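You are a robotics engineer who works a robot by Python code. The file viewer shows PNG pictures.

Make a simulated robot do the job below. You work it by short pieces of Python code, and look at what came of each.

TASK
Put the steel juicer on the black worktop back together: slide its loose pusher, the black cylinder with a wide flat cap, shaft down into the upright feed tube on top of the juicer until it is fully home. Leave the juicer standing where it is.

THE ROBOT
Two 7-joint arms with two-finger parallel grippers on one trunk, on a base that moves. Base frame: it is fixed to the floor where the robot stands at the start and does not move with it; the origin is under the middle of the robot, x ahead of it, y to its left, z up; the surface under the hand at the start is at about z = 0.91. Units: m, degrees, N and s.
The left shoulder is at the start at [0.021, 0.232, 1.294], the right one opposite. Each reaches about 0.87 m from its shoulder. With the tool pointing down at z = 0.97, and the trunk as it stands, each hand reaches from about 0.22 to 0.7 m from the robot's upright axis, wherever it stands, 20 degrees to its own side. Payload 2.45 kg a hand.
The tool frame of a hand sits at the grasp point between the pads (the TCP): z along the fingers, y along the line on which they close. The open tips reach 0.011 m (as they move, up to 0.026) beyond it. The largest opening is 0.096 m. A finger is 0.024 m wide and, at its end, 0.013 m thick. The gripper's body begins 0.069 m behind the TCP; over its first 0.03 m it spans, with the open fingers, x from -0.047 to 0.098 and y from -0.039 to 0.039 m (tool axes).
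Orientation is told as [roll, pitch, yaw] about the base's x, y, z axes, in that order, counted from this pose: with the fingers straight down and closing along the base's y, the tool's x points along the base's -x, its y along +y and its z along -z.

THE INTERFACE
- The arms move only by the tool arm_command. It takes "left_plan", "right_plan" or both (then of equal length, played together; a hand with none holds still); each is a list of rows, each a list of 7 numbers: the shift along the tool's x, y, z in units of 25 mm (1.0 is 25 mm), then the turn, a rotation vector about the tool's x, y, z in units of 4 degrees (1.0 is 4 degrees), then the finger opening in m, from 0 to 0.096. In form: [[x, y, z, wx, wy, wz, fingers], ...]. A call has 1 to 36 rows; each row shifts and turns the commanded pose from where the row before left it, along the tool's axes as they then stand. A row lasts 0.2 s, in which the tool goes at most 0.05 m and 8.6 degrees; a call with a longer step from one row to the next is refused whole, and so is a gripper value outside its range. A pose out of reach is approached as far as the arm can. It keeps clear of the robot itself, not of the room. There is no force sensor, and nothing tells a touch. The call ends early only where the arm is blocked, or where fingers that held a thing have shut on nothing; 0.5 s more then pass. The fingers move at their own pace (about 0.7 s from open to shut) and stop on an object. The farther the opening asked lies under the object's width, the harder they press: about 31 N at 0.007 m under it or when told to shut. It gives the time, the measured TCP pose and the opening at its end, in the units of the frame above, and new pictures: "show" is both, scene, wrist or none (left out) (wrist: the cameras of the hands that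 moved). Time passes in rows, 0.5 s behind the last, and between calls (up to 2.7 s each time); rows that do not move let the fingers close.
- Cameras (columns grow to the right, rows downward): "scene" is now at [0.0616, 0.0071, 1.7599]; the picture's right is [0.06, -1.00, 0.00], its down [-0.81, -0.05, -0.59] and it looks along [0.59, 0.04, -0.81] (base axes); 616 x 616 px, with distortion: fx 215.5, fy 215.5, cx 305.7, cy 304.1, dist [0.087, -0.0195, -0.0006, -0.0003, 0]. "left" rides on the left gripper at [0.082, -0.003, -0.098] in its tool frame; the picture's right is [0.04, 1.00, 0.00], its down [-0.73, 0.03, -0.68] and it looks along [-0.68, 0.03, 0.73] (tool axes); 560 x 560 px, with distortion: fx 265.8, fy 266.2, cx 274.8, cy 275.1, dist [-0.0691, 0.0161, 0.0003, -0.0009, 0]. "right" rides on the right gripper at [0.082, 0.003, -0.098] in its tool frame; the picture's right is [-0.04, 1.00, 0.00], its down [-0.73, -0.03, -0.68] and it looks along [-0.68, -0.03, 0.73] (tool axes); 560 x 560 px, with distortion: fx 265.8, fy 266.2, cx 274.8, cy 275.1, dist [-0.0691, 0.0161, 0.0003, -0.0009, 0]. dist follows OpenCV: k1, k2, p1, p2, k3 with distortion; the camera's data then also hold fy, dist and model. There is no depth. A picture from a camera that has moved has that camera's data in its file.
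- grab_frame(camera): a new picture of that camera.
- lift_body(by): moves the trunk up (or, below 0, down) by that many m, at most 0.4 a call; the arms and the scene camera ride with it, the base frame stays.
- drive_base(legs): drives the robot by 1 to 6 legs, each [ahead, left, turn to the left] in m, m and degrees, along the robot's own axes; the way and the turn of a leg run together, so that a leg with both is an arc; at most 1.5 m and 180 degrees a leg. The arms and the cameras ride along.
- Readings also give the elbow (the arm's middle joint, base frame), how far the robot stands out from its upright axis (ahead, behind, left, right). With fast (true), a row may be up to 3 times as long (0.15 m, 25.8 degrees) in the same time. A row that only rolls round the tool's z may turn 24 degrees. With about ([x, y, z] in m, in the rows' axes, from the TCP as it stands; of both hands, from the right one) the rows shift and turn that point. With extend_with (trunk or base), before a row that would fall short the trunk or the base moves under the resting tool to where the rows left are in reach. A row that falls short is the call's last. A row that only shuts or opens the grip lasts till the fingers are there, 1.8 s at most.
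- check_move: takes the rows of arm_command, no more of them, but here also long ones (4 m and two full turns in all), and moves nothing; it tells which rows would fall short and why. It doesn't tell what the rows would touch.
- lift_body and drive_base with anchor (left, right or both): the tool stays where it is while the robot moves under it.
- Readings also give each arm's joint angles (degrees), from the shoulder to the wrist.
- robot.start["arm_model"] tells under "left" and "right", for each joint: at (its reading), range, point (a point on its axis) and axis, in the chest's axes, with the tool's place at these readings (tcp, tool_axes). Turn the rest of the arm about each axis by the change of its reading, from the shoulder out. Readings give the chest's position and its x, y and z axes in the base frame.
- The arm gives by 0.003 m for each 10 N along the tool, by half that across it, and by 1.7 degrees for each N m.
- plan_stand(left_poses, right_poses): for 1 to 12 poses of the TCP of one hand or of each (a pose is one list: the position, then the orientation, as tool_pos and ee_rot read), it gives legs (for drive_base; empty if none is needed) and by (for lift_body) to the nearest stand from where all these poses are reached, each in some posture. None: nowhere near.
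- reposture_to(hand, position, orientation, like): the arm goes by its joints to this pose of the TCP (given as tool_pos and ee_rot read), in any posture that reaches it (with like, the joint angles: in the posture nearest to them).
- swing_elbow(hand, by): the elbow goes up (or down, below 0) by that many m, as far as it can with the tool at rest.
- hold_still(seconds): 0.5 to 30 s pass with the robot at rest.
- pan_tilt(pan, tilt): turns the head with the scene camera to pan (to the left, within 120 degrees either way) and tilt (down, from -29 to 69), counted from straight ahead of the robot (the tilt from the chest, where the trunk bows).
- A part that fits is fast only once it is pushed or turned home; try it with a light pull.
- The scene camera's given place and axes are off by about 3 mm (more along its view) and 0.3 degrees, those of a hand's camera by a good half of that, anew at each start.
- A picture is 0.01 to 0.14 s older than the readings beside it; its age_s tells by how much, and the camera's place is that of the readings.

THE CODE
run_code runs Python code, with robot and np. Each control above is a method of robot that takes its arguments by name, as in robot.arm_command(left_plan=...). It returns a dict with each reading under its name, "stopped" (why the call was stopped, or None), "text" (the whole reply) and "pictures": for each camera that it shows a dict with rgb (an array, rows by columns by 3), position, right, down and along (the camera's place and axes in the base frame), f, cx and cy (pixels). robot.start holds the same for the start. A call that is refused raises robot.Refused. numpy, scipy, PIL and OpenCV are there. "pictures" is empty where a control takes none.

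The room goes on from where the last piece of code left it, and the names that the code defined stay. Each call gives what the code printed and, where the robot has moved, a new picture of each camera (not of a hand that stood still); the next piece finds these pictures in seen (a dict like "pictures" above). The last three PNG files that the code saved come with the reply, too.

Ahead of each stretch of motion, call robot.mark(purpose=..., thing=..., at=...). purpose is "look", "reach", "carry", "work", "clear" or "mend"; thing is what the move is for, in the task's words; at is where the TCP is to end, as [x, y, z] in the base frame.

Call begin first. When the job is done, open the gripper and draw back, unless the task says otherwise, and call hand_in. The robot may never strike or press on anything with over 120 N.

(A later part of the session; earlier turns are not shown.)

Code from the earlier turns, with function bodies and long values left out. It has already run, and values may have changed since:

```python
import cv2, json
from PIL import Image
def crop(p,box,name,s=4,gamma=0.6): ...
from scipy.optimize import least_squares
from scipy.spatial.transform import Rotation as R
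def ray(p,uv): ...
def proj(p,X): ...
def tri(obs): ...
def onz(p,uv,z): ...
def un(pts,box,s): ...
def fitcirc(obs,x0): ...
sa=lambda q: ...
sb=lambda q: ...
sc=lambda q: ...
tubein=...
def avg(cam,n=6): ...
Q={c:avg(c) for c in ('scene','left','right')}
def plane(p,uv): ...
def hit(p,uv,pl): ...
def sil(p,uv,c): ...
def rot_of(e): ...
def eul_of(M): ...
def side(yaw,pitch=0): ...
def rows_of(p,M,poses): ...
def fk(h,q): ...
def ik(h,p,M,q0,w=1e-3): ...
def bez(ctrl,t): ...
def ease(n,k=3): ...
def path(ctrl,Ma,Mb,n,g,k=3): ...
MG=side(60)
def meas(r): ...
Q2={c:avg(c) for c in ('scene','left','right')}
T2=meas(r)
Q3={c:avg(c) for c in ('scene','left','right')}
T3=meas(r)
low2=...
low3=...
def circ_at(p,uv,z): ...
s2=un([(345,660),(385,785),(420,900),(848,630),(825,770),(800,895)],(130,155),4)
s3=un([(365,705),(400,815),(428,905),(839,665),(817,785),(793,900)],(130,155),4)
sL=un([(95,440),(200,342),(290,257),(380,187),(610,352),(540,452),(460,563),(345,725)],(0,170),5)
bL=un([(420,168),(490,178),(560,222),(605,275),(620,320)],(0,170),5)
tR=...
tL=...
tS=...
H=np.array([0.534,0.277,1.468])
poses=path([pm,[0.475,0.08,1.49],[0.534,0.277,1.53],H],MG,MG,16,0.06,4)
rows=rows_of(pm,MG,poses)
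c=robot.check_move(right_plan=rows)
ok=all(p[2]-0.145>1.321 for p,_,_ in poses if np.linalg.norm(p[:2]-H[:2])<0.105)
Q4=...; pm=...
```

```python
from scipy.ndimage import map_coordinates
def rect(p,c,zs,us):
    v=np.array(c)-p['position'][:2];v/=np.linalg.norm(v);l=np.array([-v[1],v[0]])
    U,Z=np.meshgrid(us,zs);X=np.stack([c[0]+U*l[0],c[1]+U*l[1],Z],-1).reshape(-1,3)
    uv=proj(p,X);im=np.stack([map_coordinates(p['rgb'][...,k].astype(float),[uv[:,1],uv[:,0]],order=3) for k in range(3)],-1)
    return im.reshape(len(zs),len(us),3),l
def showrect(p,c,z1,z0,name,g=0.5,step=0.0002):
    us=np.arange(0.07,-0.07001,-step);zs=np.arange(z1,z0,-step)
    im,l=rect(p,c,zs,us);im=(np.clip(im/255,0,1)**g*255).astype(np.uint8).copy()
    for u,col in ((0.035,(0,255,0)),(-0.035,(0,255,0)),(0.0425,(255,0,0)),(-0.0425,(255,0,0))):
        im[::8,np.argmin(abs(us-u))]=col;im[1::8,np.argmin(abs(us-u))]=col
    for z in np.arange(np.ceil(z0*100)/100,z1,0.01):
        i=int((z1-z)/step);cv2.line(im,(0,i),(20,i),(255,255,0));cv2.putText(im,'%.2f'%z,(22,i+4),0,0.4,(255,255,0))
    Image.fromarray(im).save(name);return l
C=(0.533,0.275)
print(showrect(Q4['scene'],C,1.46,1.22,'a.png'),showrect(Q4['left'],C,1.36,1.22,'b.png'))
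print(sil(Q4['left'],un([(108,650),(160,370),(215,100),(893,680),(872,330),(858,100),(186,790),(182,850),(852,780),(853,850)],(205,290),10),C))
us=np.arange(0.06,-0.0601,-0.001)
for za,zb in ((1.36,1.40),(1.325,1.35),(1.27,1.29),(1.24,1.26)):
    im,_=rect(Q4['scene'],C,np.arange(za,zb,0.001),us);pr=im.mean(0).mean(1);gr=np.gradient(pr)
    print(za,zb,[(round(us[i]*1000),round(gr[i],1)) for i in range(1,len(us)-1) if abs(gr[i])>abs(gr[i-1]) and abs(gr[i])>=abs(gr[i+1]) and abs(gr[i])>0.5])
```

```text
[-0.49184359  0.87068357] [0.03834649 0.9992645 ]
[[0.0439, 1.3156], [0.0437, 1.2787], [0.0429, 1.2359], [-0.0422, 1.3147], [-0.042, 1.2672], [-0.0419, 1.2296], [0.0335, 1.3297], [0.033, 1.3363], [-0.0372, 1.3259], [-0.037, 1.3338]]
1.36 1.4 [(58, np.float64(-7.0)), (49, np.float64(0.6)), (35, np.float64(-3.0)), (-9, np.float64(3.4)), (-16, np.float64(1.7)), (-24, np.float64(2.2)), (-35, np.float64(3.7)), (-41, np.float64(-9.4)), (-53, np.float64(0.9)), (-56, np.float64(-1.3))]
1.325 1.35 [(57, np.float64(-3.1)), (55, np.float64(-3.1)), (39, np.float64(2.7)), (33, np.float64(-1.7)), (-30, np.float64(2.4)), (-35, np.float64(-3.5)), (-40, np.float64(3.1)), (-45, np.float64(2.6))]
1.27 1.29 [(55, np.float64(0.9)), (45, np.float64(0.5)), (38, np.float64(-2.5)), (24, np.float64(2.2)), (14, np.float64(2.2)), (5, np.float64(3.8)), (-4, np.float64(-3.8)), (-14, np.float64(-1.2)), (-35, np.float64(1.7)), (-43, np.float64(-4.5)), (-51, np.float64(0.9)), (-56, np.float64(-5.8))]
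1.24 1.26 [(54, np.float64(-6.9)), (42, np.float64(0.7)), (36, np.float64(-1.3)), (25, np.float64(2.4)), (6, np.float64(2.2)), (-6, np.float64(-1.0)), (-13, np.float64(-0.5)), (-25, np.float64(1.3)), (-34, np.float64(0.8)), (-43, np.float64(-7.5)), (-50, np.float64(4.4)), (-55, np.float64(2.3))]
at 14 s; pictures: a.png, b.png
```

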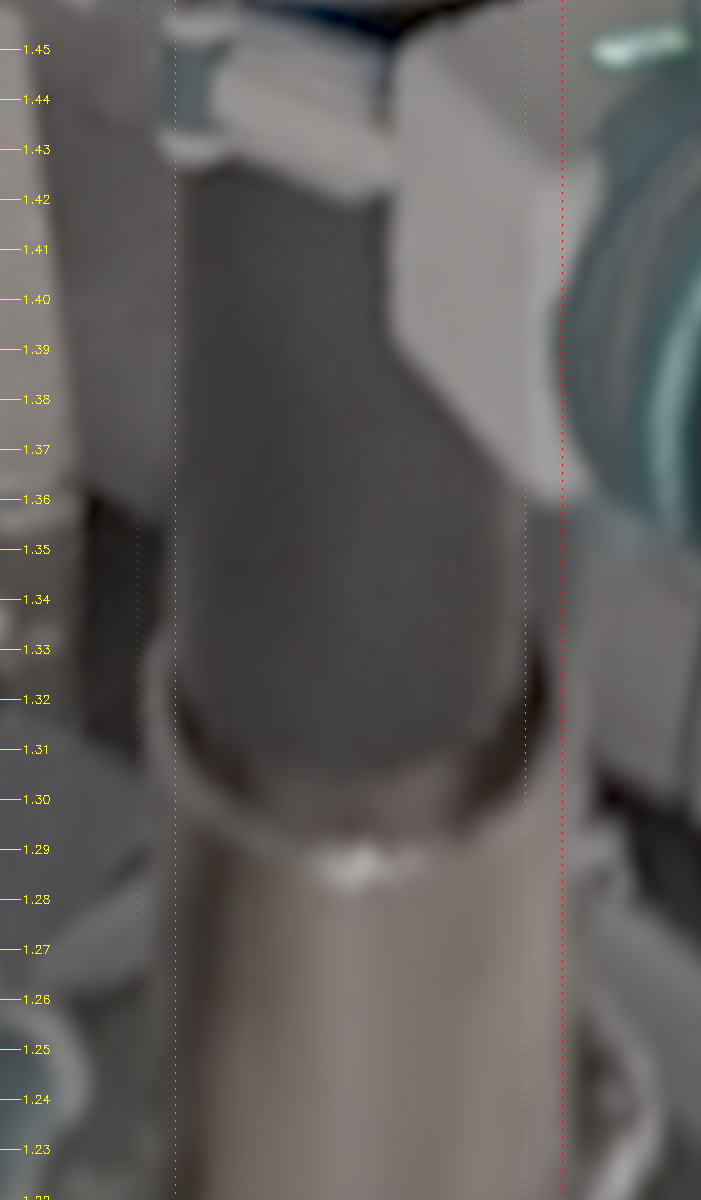

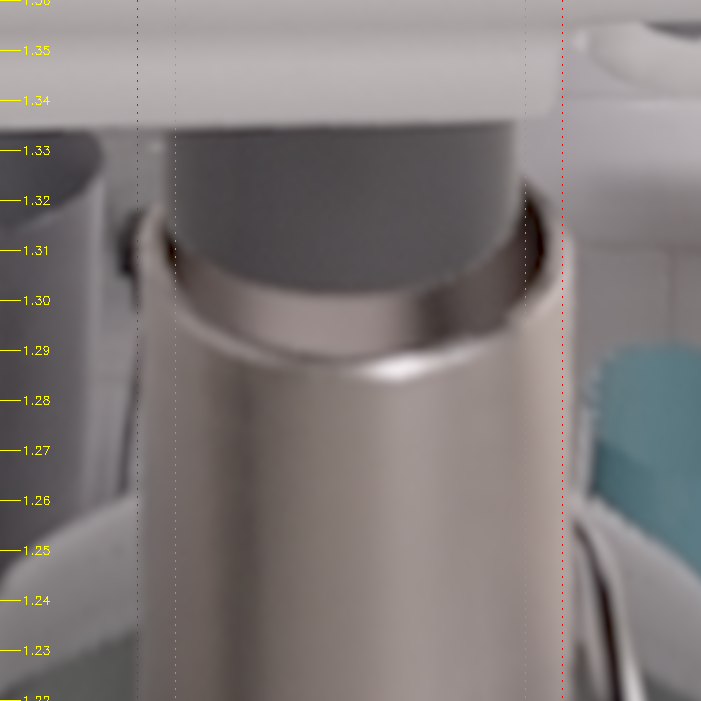

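```python
E=pm+[0,-0.0028,-0.028]
poses=[(pm+[0,-0.0018,-0.001],MG,.06),(pm+[0,-0.0028,-0.003],MG,.06)]+[(pm+[0,-0.0028,-d],MG,.06) for d in (0.007,0.012,0.017,0.023,0.028)]
robot.mark(purpose='carry',thing='pusher',at=[float(E[0]),float(E[1]),1.331])
r=robot.arm_command(right_plan=rows_of(pm,MG,poses));print(r['text'])
pm,Mm=meas(r);print(E,R.from_matrix(MG.T@Mm).as_rotvec(degrees=True))
Q5={c:avg(c) for c in ('scene','left','right')};T5=meas(r)
showrect(Q5['scene'],C,1.40,1.26,'a.png');showrect(Q5['left'],C,1.36,1.26,'b.png')
crop(Q5['right'],(130,155,425,400),'c.png',4,0.5)
```

```text
t: 16.2
left_tool_pos: [0.3508, 0.2891, 1.3681]
left_ee_rot: [-0.1, 0.2, 0.1]
left_gripper_width: 0.0962
left_joint angles: [-12.0, 131.6, 41.3, 108.8, 136.1, -95.4, 41.3]
left_elbow: [0.095, 0.4737, 1.5229]
right_tool_pos: [0.533, 0.2742, 1.4387]
right_ee_rot: [-131.8, 89.8, 108.2]
right_gripper_width: 0.0683
right_joint angles: [110.8, 2.1, -90.3, 82.0, 27.8, -20.7, -98.2]
right_elbow: [0.3427, -0.2127, 1.4143]
right joints allow a turn about the tool's z of: [350.0, -200.0]
trunk travel left (down, up): [-0.461, 0.106]
robot x, y, heading: [-0.0006, -0.0026, 0.2]
stands out: [0.584, 0.276, 0.562, 0.29]
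chest position: [0.0073, 0.0028, 1.2916]
chest axes: [[1.0, 0.0, -0.0093], [0.0, 1.0, -0.0027], [0.0093, 0.0027, 1.0]]
head pan, tilt: [3.6, 53.7]
[0.5342 0.2737 1.4392] [9.06125786e-15 1.33306494e-01 1.49095200e-01]
at 16 s; pictures: scene, right, a.png, b.png, c.png
```

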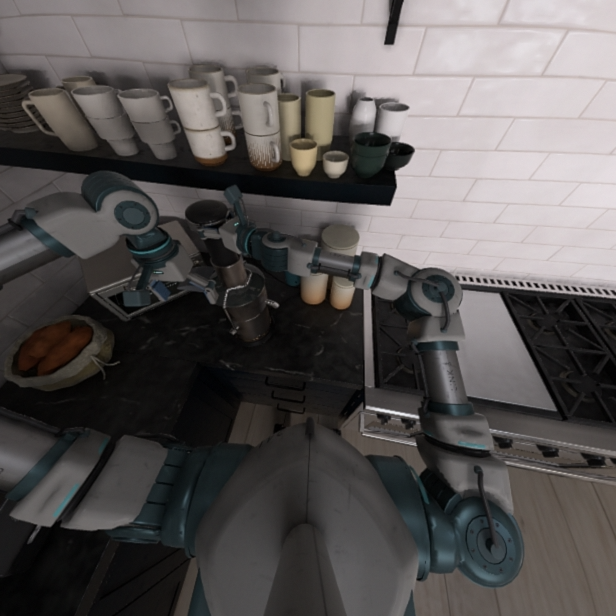

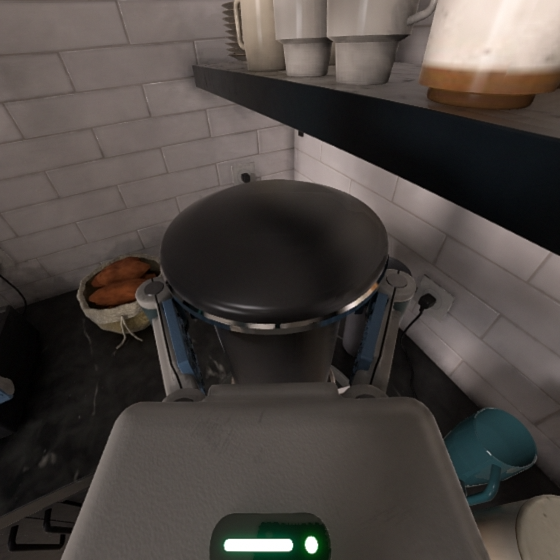

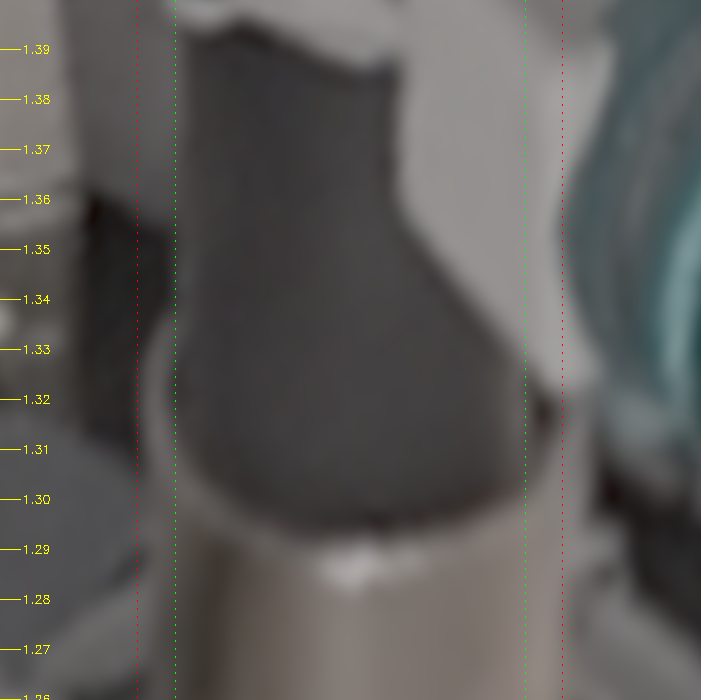

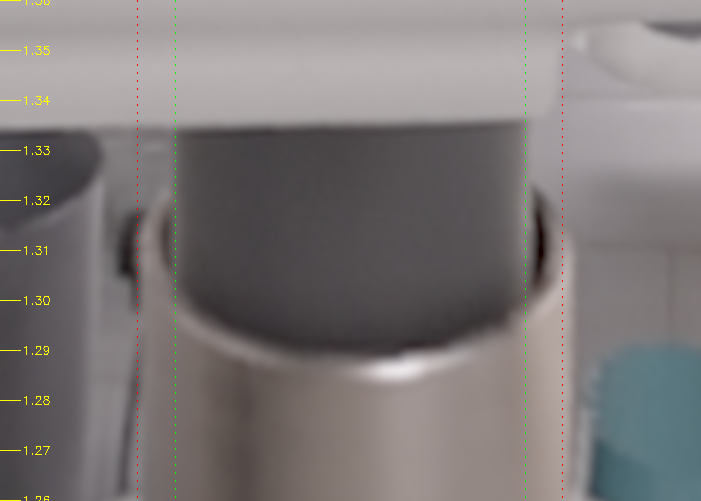

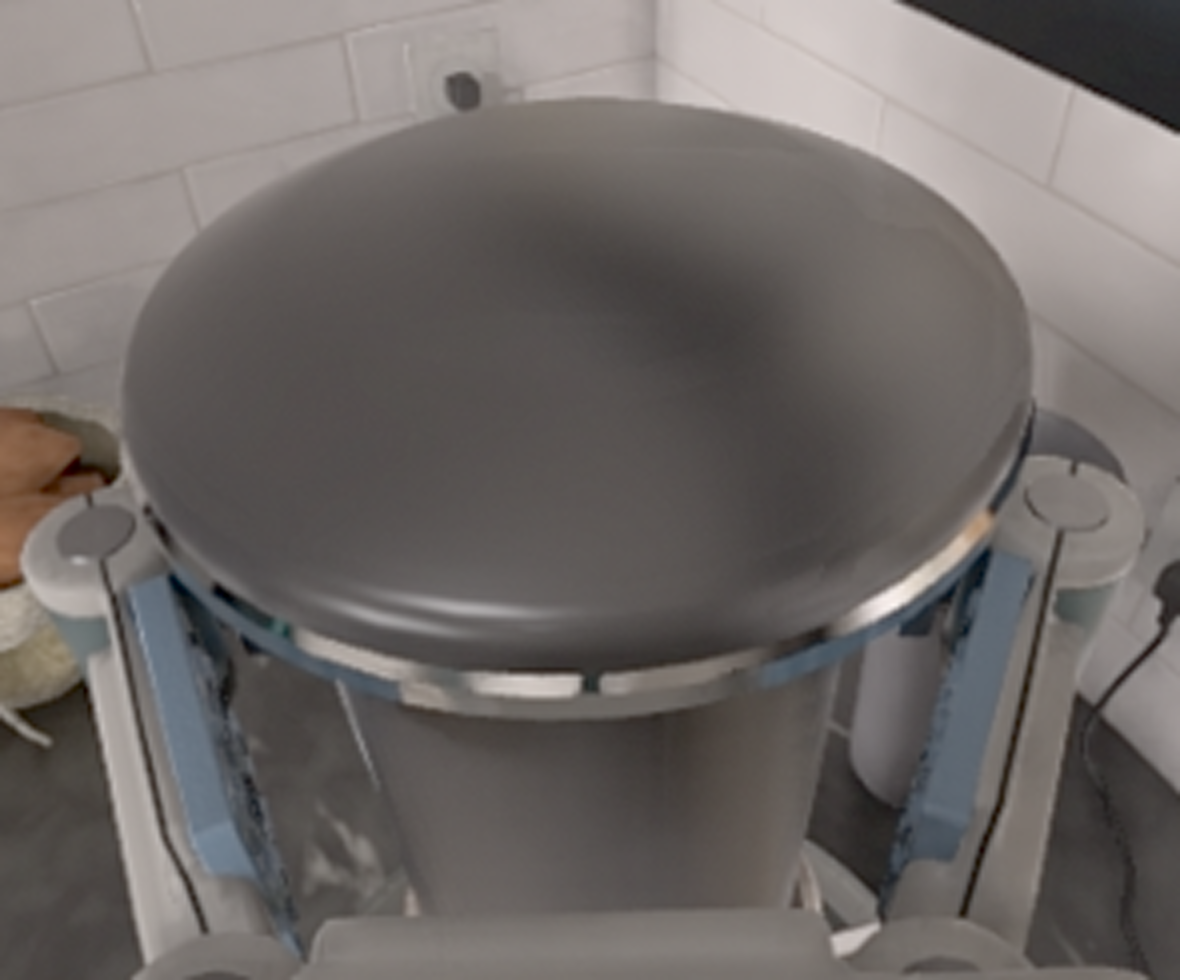

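```python
E=np.array([0.5345,0.2736,1.331])
poses=path([pm,[E[0],E[1],1.385],E],MG,MG,12,0.06,3)
robot.mark(purpose='carry',thing='pusher',at=E.tolist())
r=robot.arm_command(right_plan=rows_of(pm,MG,poses));print(r['text'])
pm,Mm=meas(r);print(E,R.from_matrix(MG.T@Mm).as_rotvec(degrees=True))
Q6={c:avg(c) for c in ('scene','left','right')};T6=meas(r)
showrect(Q6['left'],C,1.36,1.24,'b.png')
crop(Q6['right'],(130,155,425,400),'c.png',4,0.5)
```

```text
t: 18.9
left_tool_pos: [0.3507, 0.289, 1.3681]
left_ee_rot: [-0.1, 0.2, 0.1]
left_gripper_width: 0.0962
left_joint angles: [-12.0, 131.6, 41.3, 108.8, 136.1, -95.4, 41.3]
left_elbow: [0.0948, 0.4774, 1.5264]
right_tool_pos: [0.5346, 0.2733, 1.3302]
right_ee_rot: [-149.7, 89.8, 90.2]
right_gripper_width: 0.0683
right_joint angles: [93.4, 3.0, -87.0, 87.3, 9.3, -24.7, -97.2]
right_elbow: [0.3654, -0.2217, 1.3126]
right joints allow a turn about the tool's z of: [160.0, -180.0]
trunk travel left (down, up): [-0.461, 0.106]
robot x, y, heading: [-0.0006, -0.0026, 0.2]
stands out: [0.585, 0.276, 0.562, 0.292]
chest position: [0.0073, 0.0027, 1.2916]
chest axes: [[1.0, 0.0, -0.0093], [0.0, 1.0, -0.0025], [0.0093, 0.0025, 1.0]]
head pan, tilt: [3.6, 53.7]
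[0.5345 0.2736 1.331 ] [-0.0999999   0.17276712  0.10075481]
at 19 s; pictures: scene, right, b.png, c.png
```

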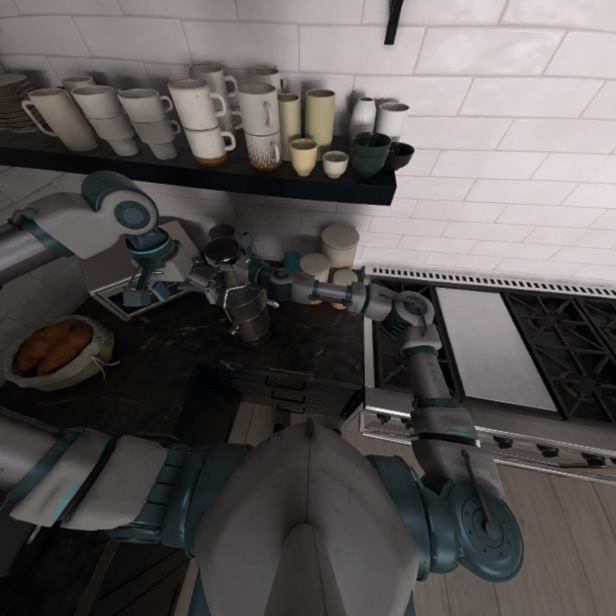

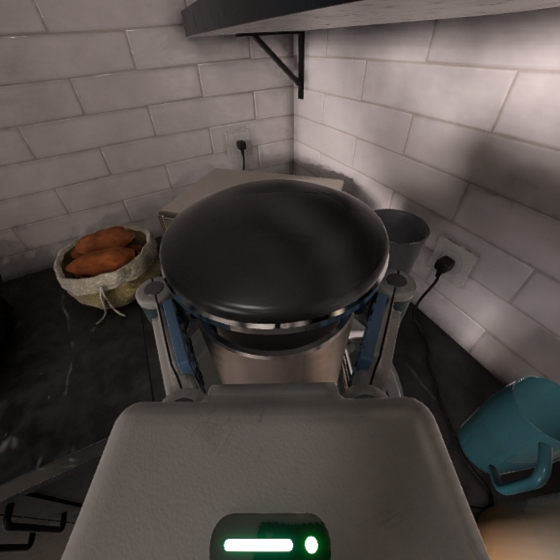

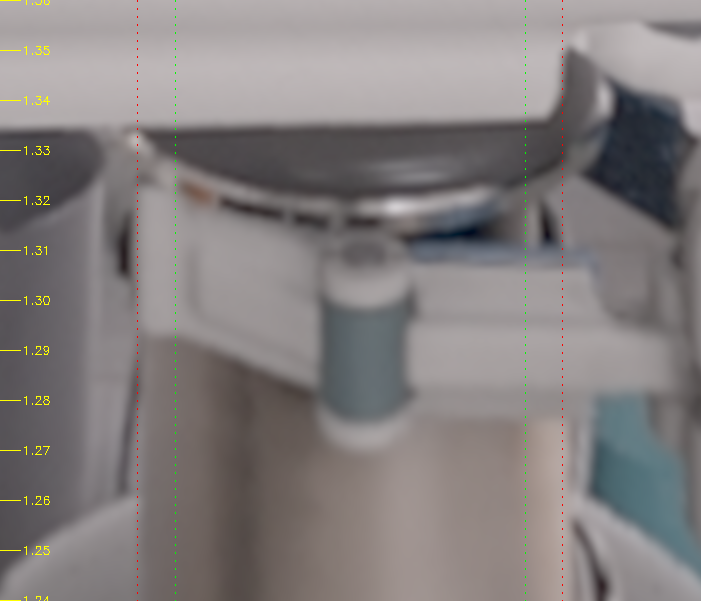

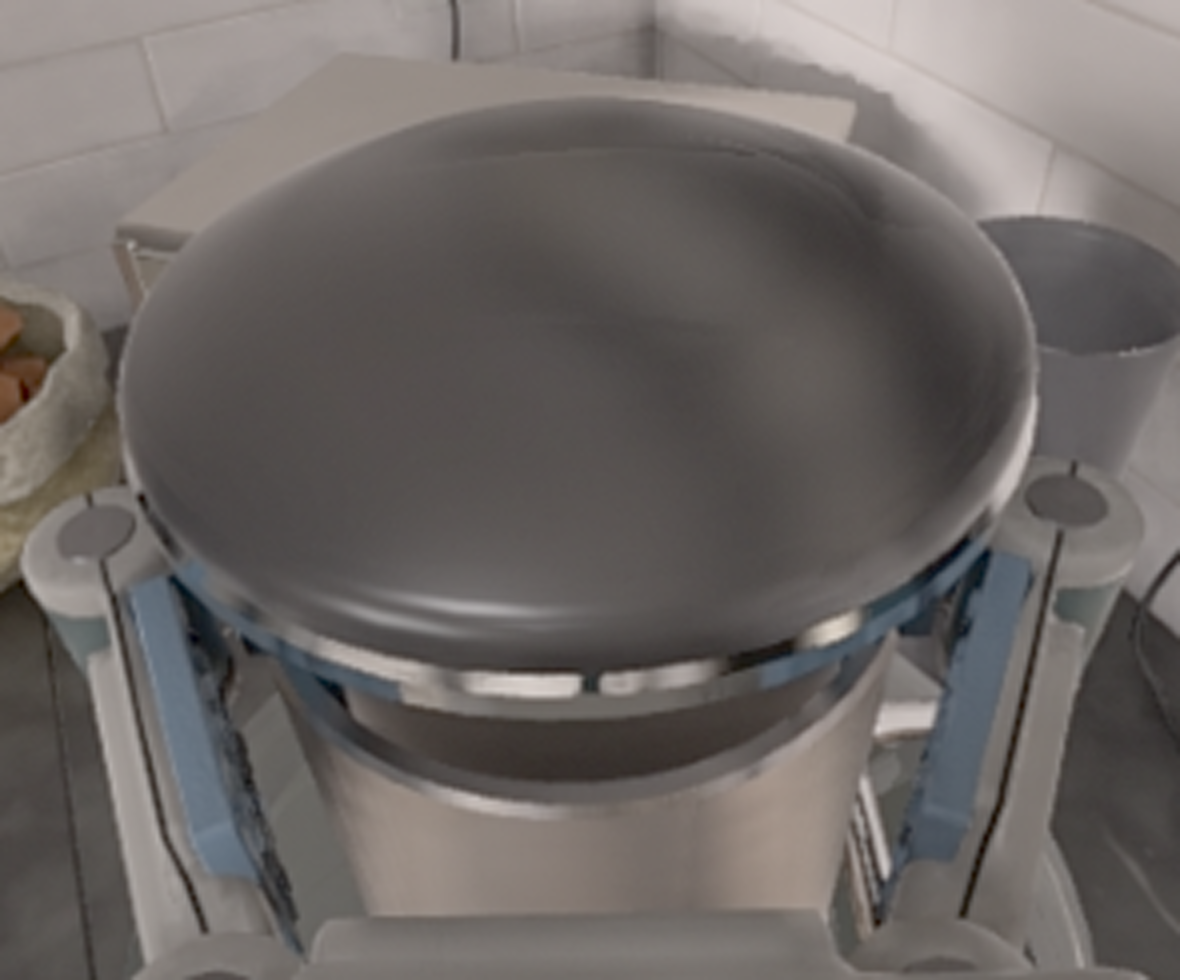

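```python
B=pm-0.075*MG[:,2]
robot.mark(purpose='clear',thing='pusher',at=pm.tolist())
r=robot.arm_command(right_plan=[[0,0,0,0,0,0,0.096]]);print(r['text'])
pm,Mm=meas(r)
Q7={c:avg(c) for c in ('scene','left','right')};T7=meas(r)
showrect(Q7['left'],C,1.36,1.24,'b.png')
crop(Q7['right'],(90,155,470,400),'c.png',3,0.5)
```

```text
t: 19.7
left_tool_pos: [0.3509, 0.2891, 1.3681]
left_ee_rot: [-0.1, 0.2, 0.1]
left_gripper_width: 0.0962
left_joint angles: [-12.0, 131.6, 41.3, 108.8, 136.1, -95.4, 41.3]
left_elbow: [0.0948, 0.4774, 1.5264]
right_tool_pos: [0.5359, 0.2735, 1.3299]
right_ee_rot: [-161.2, 89.8, 78.7]
right_gripper_width: 0.095
right_joint angles: [93.5, 3.1, -87.0, 87.3, 9.4, -24.6, -97.2]
right_elbow: [0.3629, -0.2206, 1.3136]
right joints allow a turn about the tool's z of: [160.0, -180.0]
trunk travel left (down, up): [-0.461, 0.106]
robot x, y, heading: [-0.0006, -0.0026, 0.2]
stands out: [0.593, 0.276, 0.562, 0.292]
chest position: [0.0075, 0.0028, 1.2916]
chest axes: [[1.0, 0.0, -0.0094], [0.0, 1.0, -0.0026], [0.0094, 0.0026, 1.0]]
head pan, tilt: [3.6, 53.7]
at 20 s; pictures: scene, right, b.png, c.png
```

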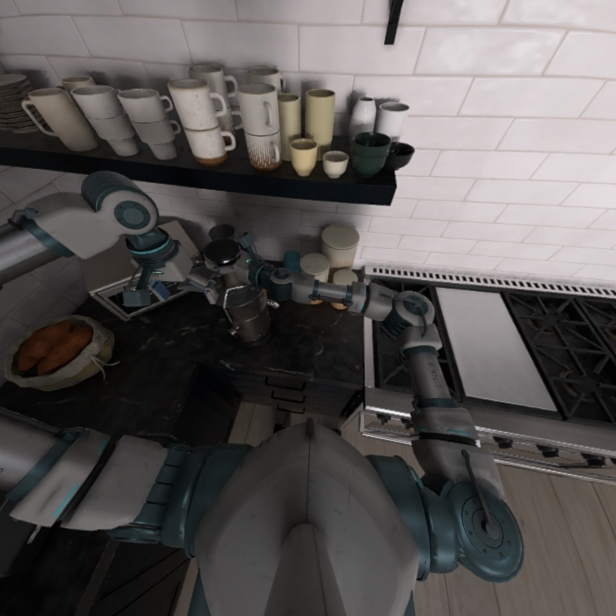

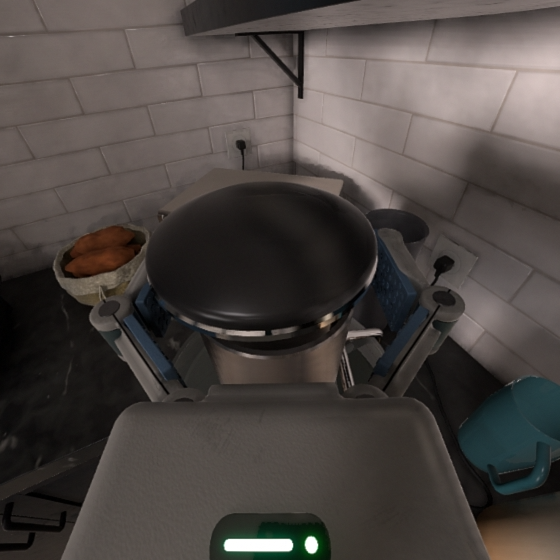

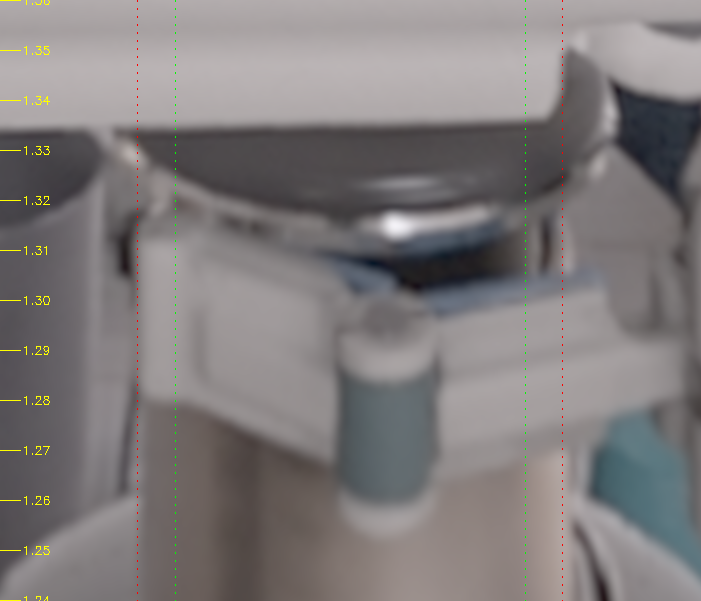

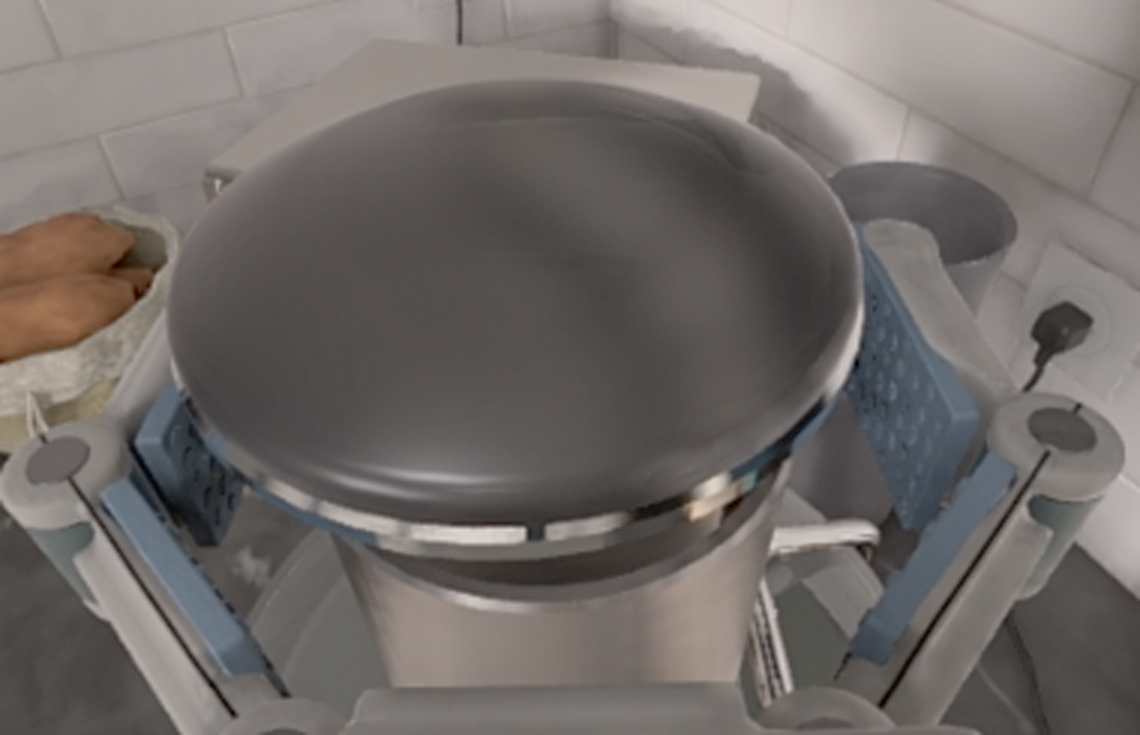

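```python
ds=[0.003,0.008,0.014,0.022,0.032,0.046,0.064,0.082,0.094,0.10]
poses=[(pm-d*MG[:,2],MG,0.096) for d in ds]
robot.mark(purpose='clear',thing='pusher',at=poses[-1][0].tolist())
r=robot.arm_command(right_plan=rows_of(pm,MG,poses));print(r['text'])
pm,Mm=meas(r)
Q8={c:avg(c) for c in ('scene','left','right')};T8=meas(r)
showrect(Q8['scene'],C,1.38,1.24,'a.png')
showrect(Q8['left'],C,1.36,1.24,'b.png')
crop(Q8['right'],(195,140,365,290),'c.png',6,0.5)
```

```text
t: 22.2
left_tool_pos: [0.3506, 0.289, 1.3682]
left_ee_rot: [-0.1, 0.2, 0.1]
left_gripper_width: 0.0962
left_joint angles: [-12.0, 131.5, 41.2, 108.7, 136.0, -95.5, 41.1]
left_elbow: [0.0948, 0.4774, 1.5264]
right_tool_pos: [0.4831, 0.189, 1.33]
right_ee_rot: [-115.4, 89.8, 124.5]
right_gripper_width: 0.0958
right_joint angles: [92.4, 18.0, -85.3, 109.9, 10.0, -32.4, -97.6]
right_elbow: [0.3565, -0.3083, 1.3101]
right joints allow a turn about the tool's z of: [200.0, -180.0]
trunk travel left (down, up): [-0.461, 0.106]
robot x, y, heading: [-0.0006, -0.0026, 0.2]
stands out: [0.541, 0.276, 0.561, 0.364]
chest position: [0.0052, 0.0023, 1.2915]
chest axes: [[1.0, 0.0, -0.0088], [0.0, 1.0, -0.0018], [0.0088, 0.0018, 1.0]]
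head pan, tilt: [3.6, 53.7]
at 22 s; pictures: scene, right, a.png, b.png, c.png
```

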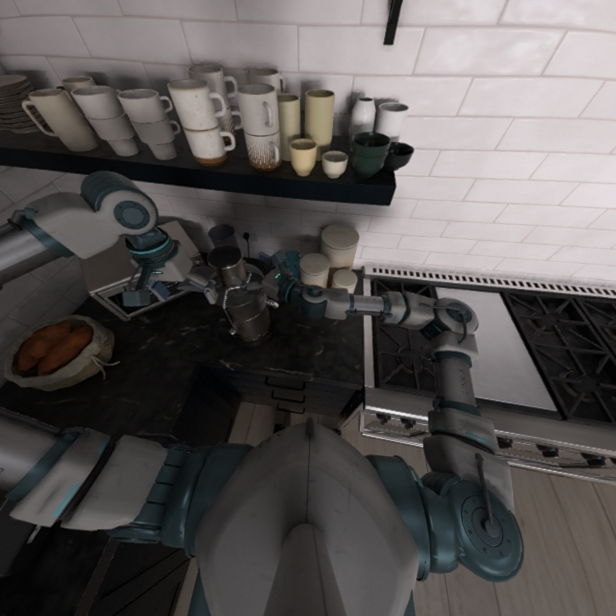

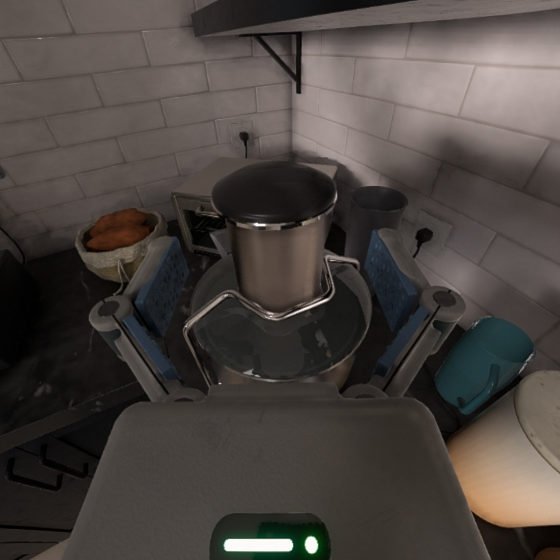

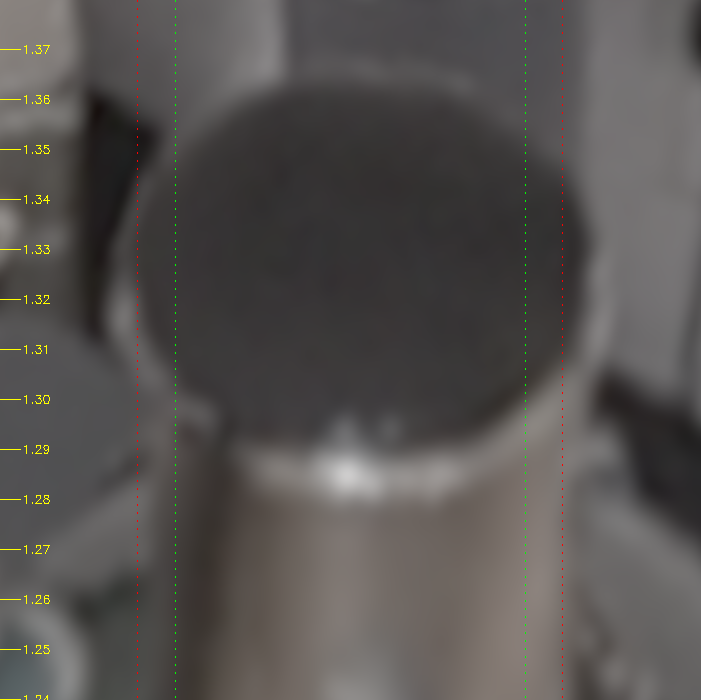

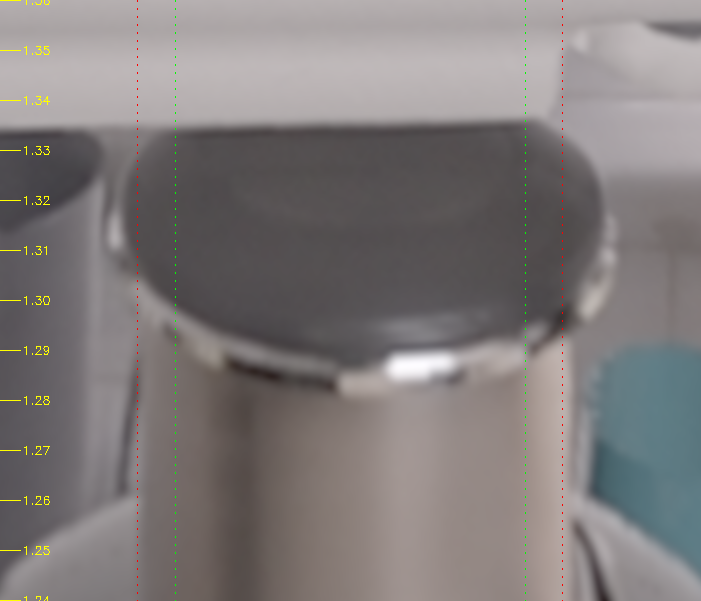

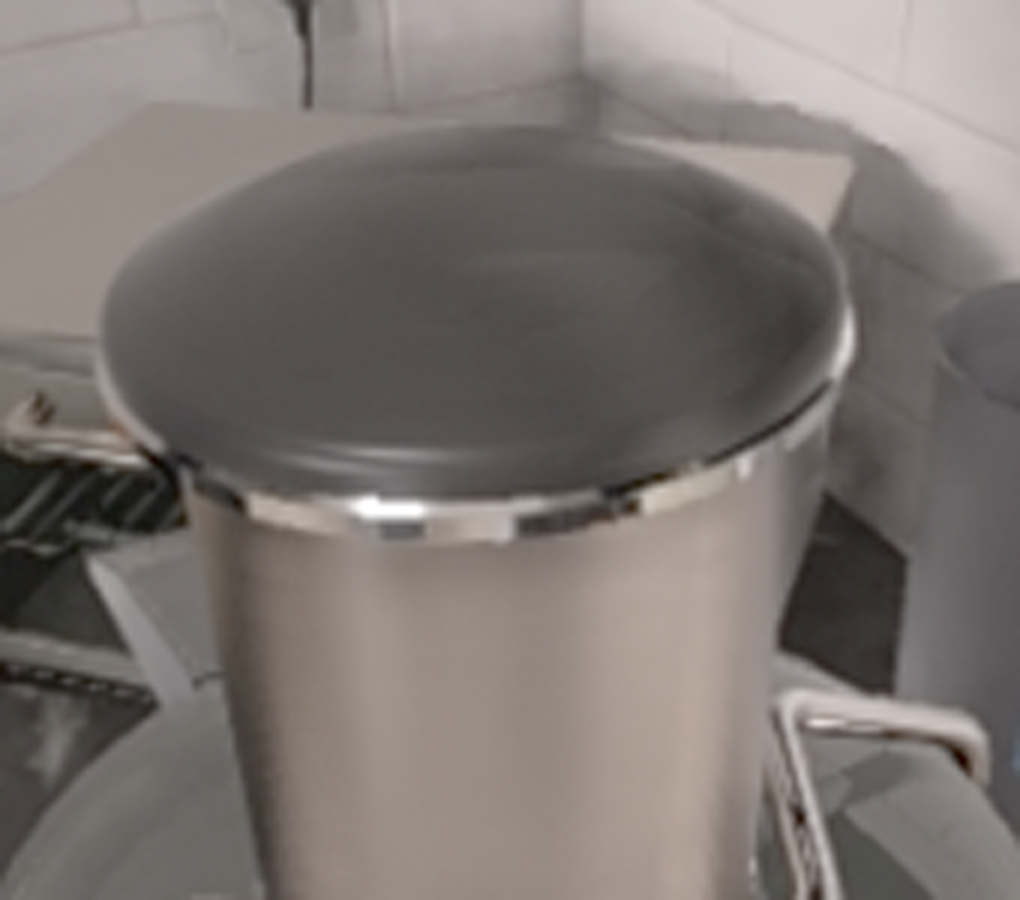

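```python
low8=un([(135,445),(190,490),(250,517),(330,535),(420,543),(510,541),(600,527),(690,500),(760,468),(830,405)],(195,140),6)
for z in (1.311,1.313,1.315,1.317,1.319):
    print(z,circ_at(Q8['right'],low8,z)[0].round(4), np.linalg.norm(onz(Q8['right'],low8,z)[:,:2]-[0.533,0.273],axis=1).mean().round(4))
rim6=un([(320,722),(400,778),(480,803),(570,812),(660,802),(750,772),(830,716)],(130,155),4)
for z in (1.311,1.313,1.315,1.317): print('rim',z,circ_at(Q6['right'],rim6,z)[0].round(4))
a=Q['left']['rgb'][130:390,160:360];b=Q8['left']['rgb'][130:390,160:360]
crop({'rgb':np.hstack([a,b])},(0,0,400,260),'a.png',3,0.6)
a=Q3['left']['rgb'][315:385,205:305];b=Q8['left']['rgb'][315:385,205:305]
crop({'rgb':np.hstack([a,b])},(0,0,200,70),'b.png',7,0.6)
```

```text
1.311 [0.5348 0.2802 0.0496] 0.0442
1.313 [0.5329 0.2766 0.0486] 0.0462
1.315 [0.5309 0.273  0.0476] 0.0484
1.317 [0.529  0.2695 0.0466] 0.0508
1.319 [0.527  0.2659 0.0456] 0.0532
rim 1.311 [0.5343 0.2753 0.0417]
rim 1.313 [0.5334 0.2735 0.0409]
rim 1.315 [0.5325 0.2717 0.0401]
rim 1.317 [0.5316 0.27   0.0392]
at 22 s; pictures: a.png, b.png
```

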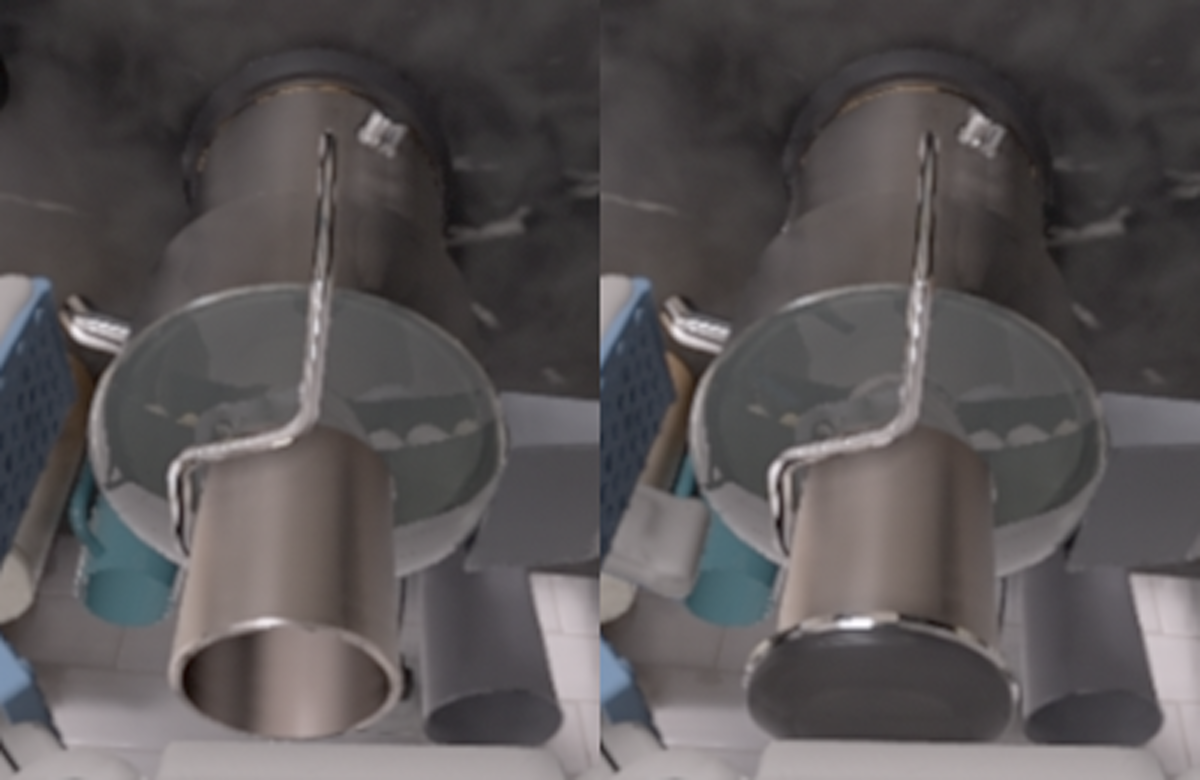

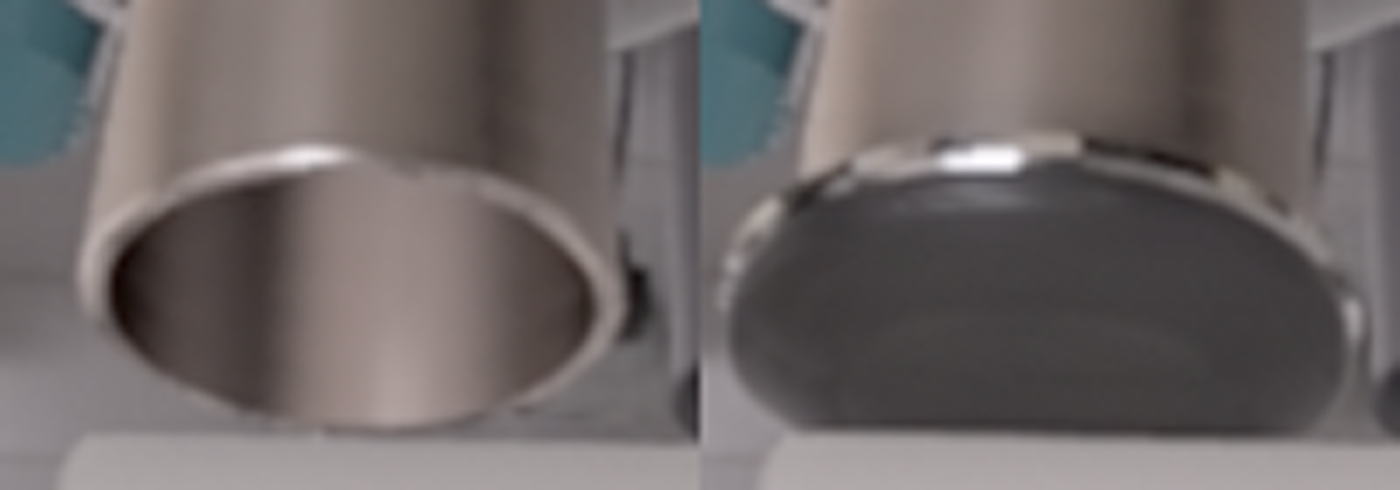

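Request:
hand_in()

```text
Handed in.
```

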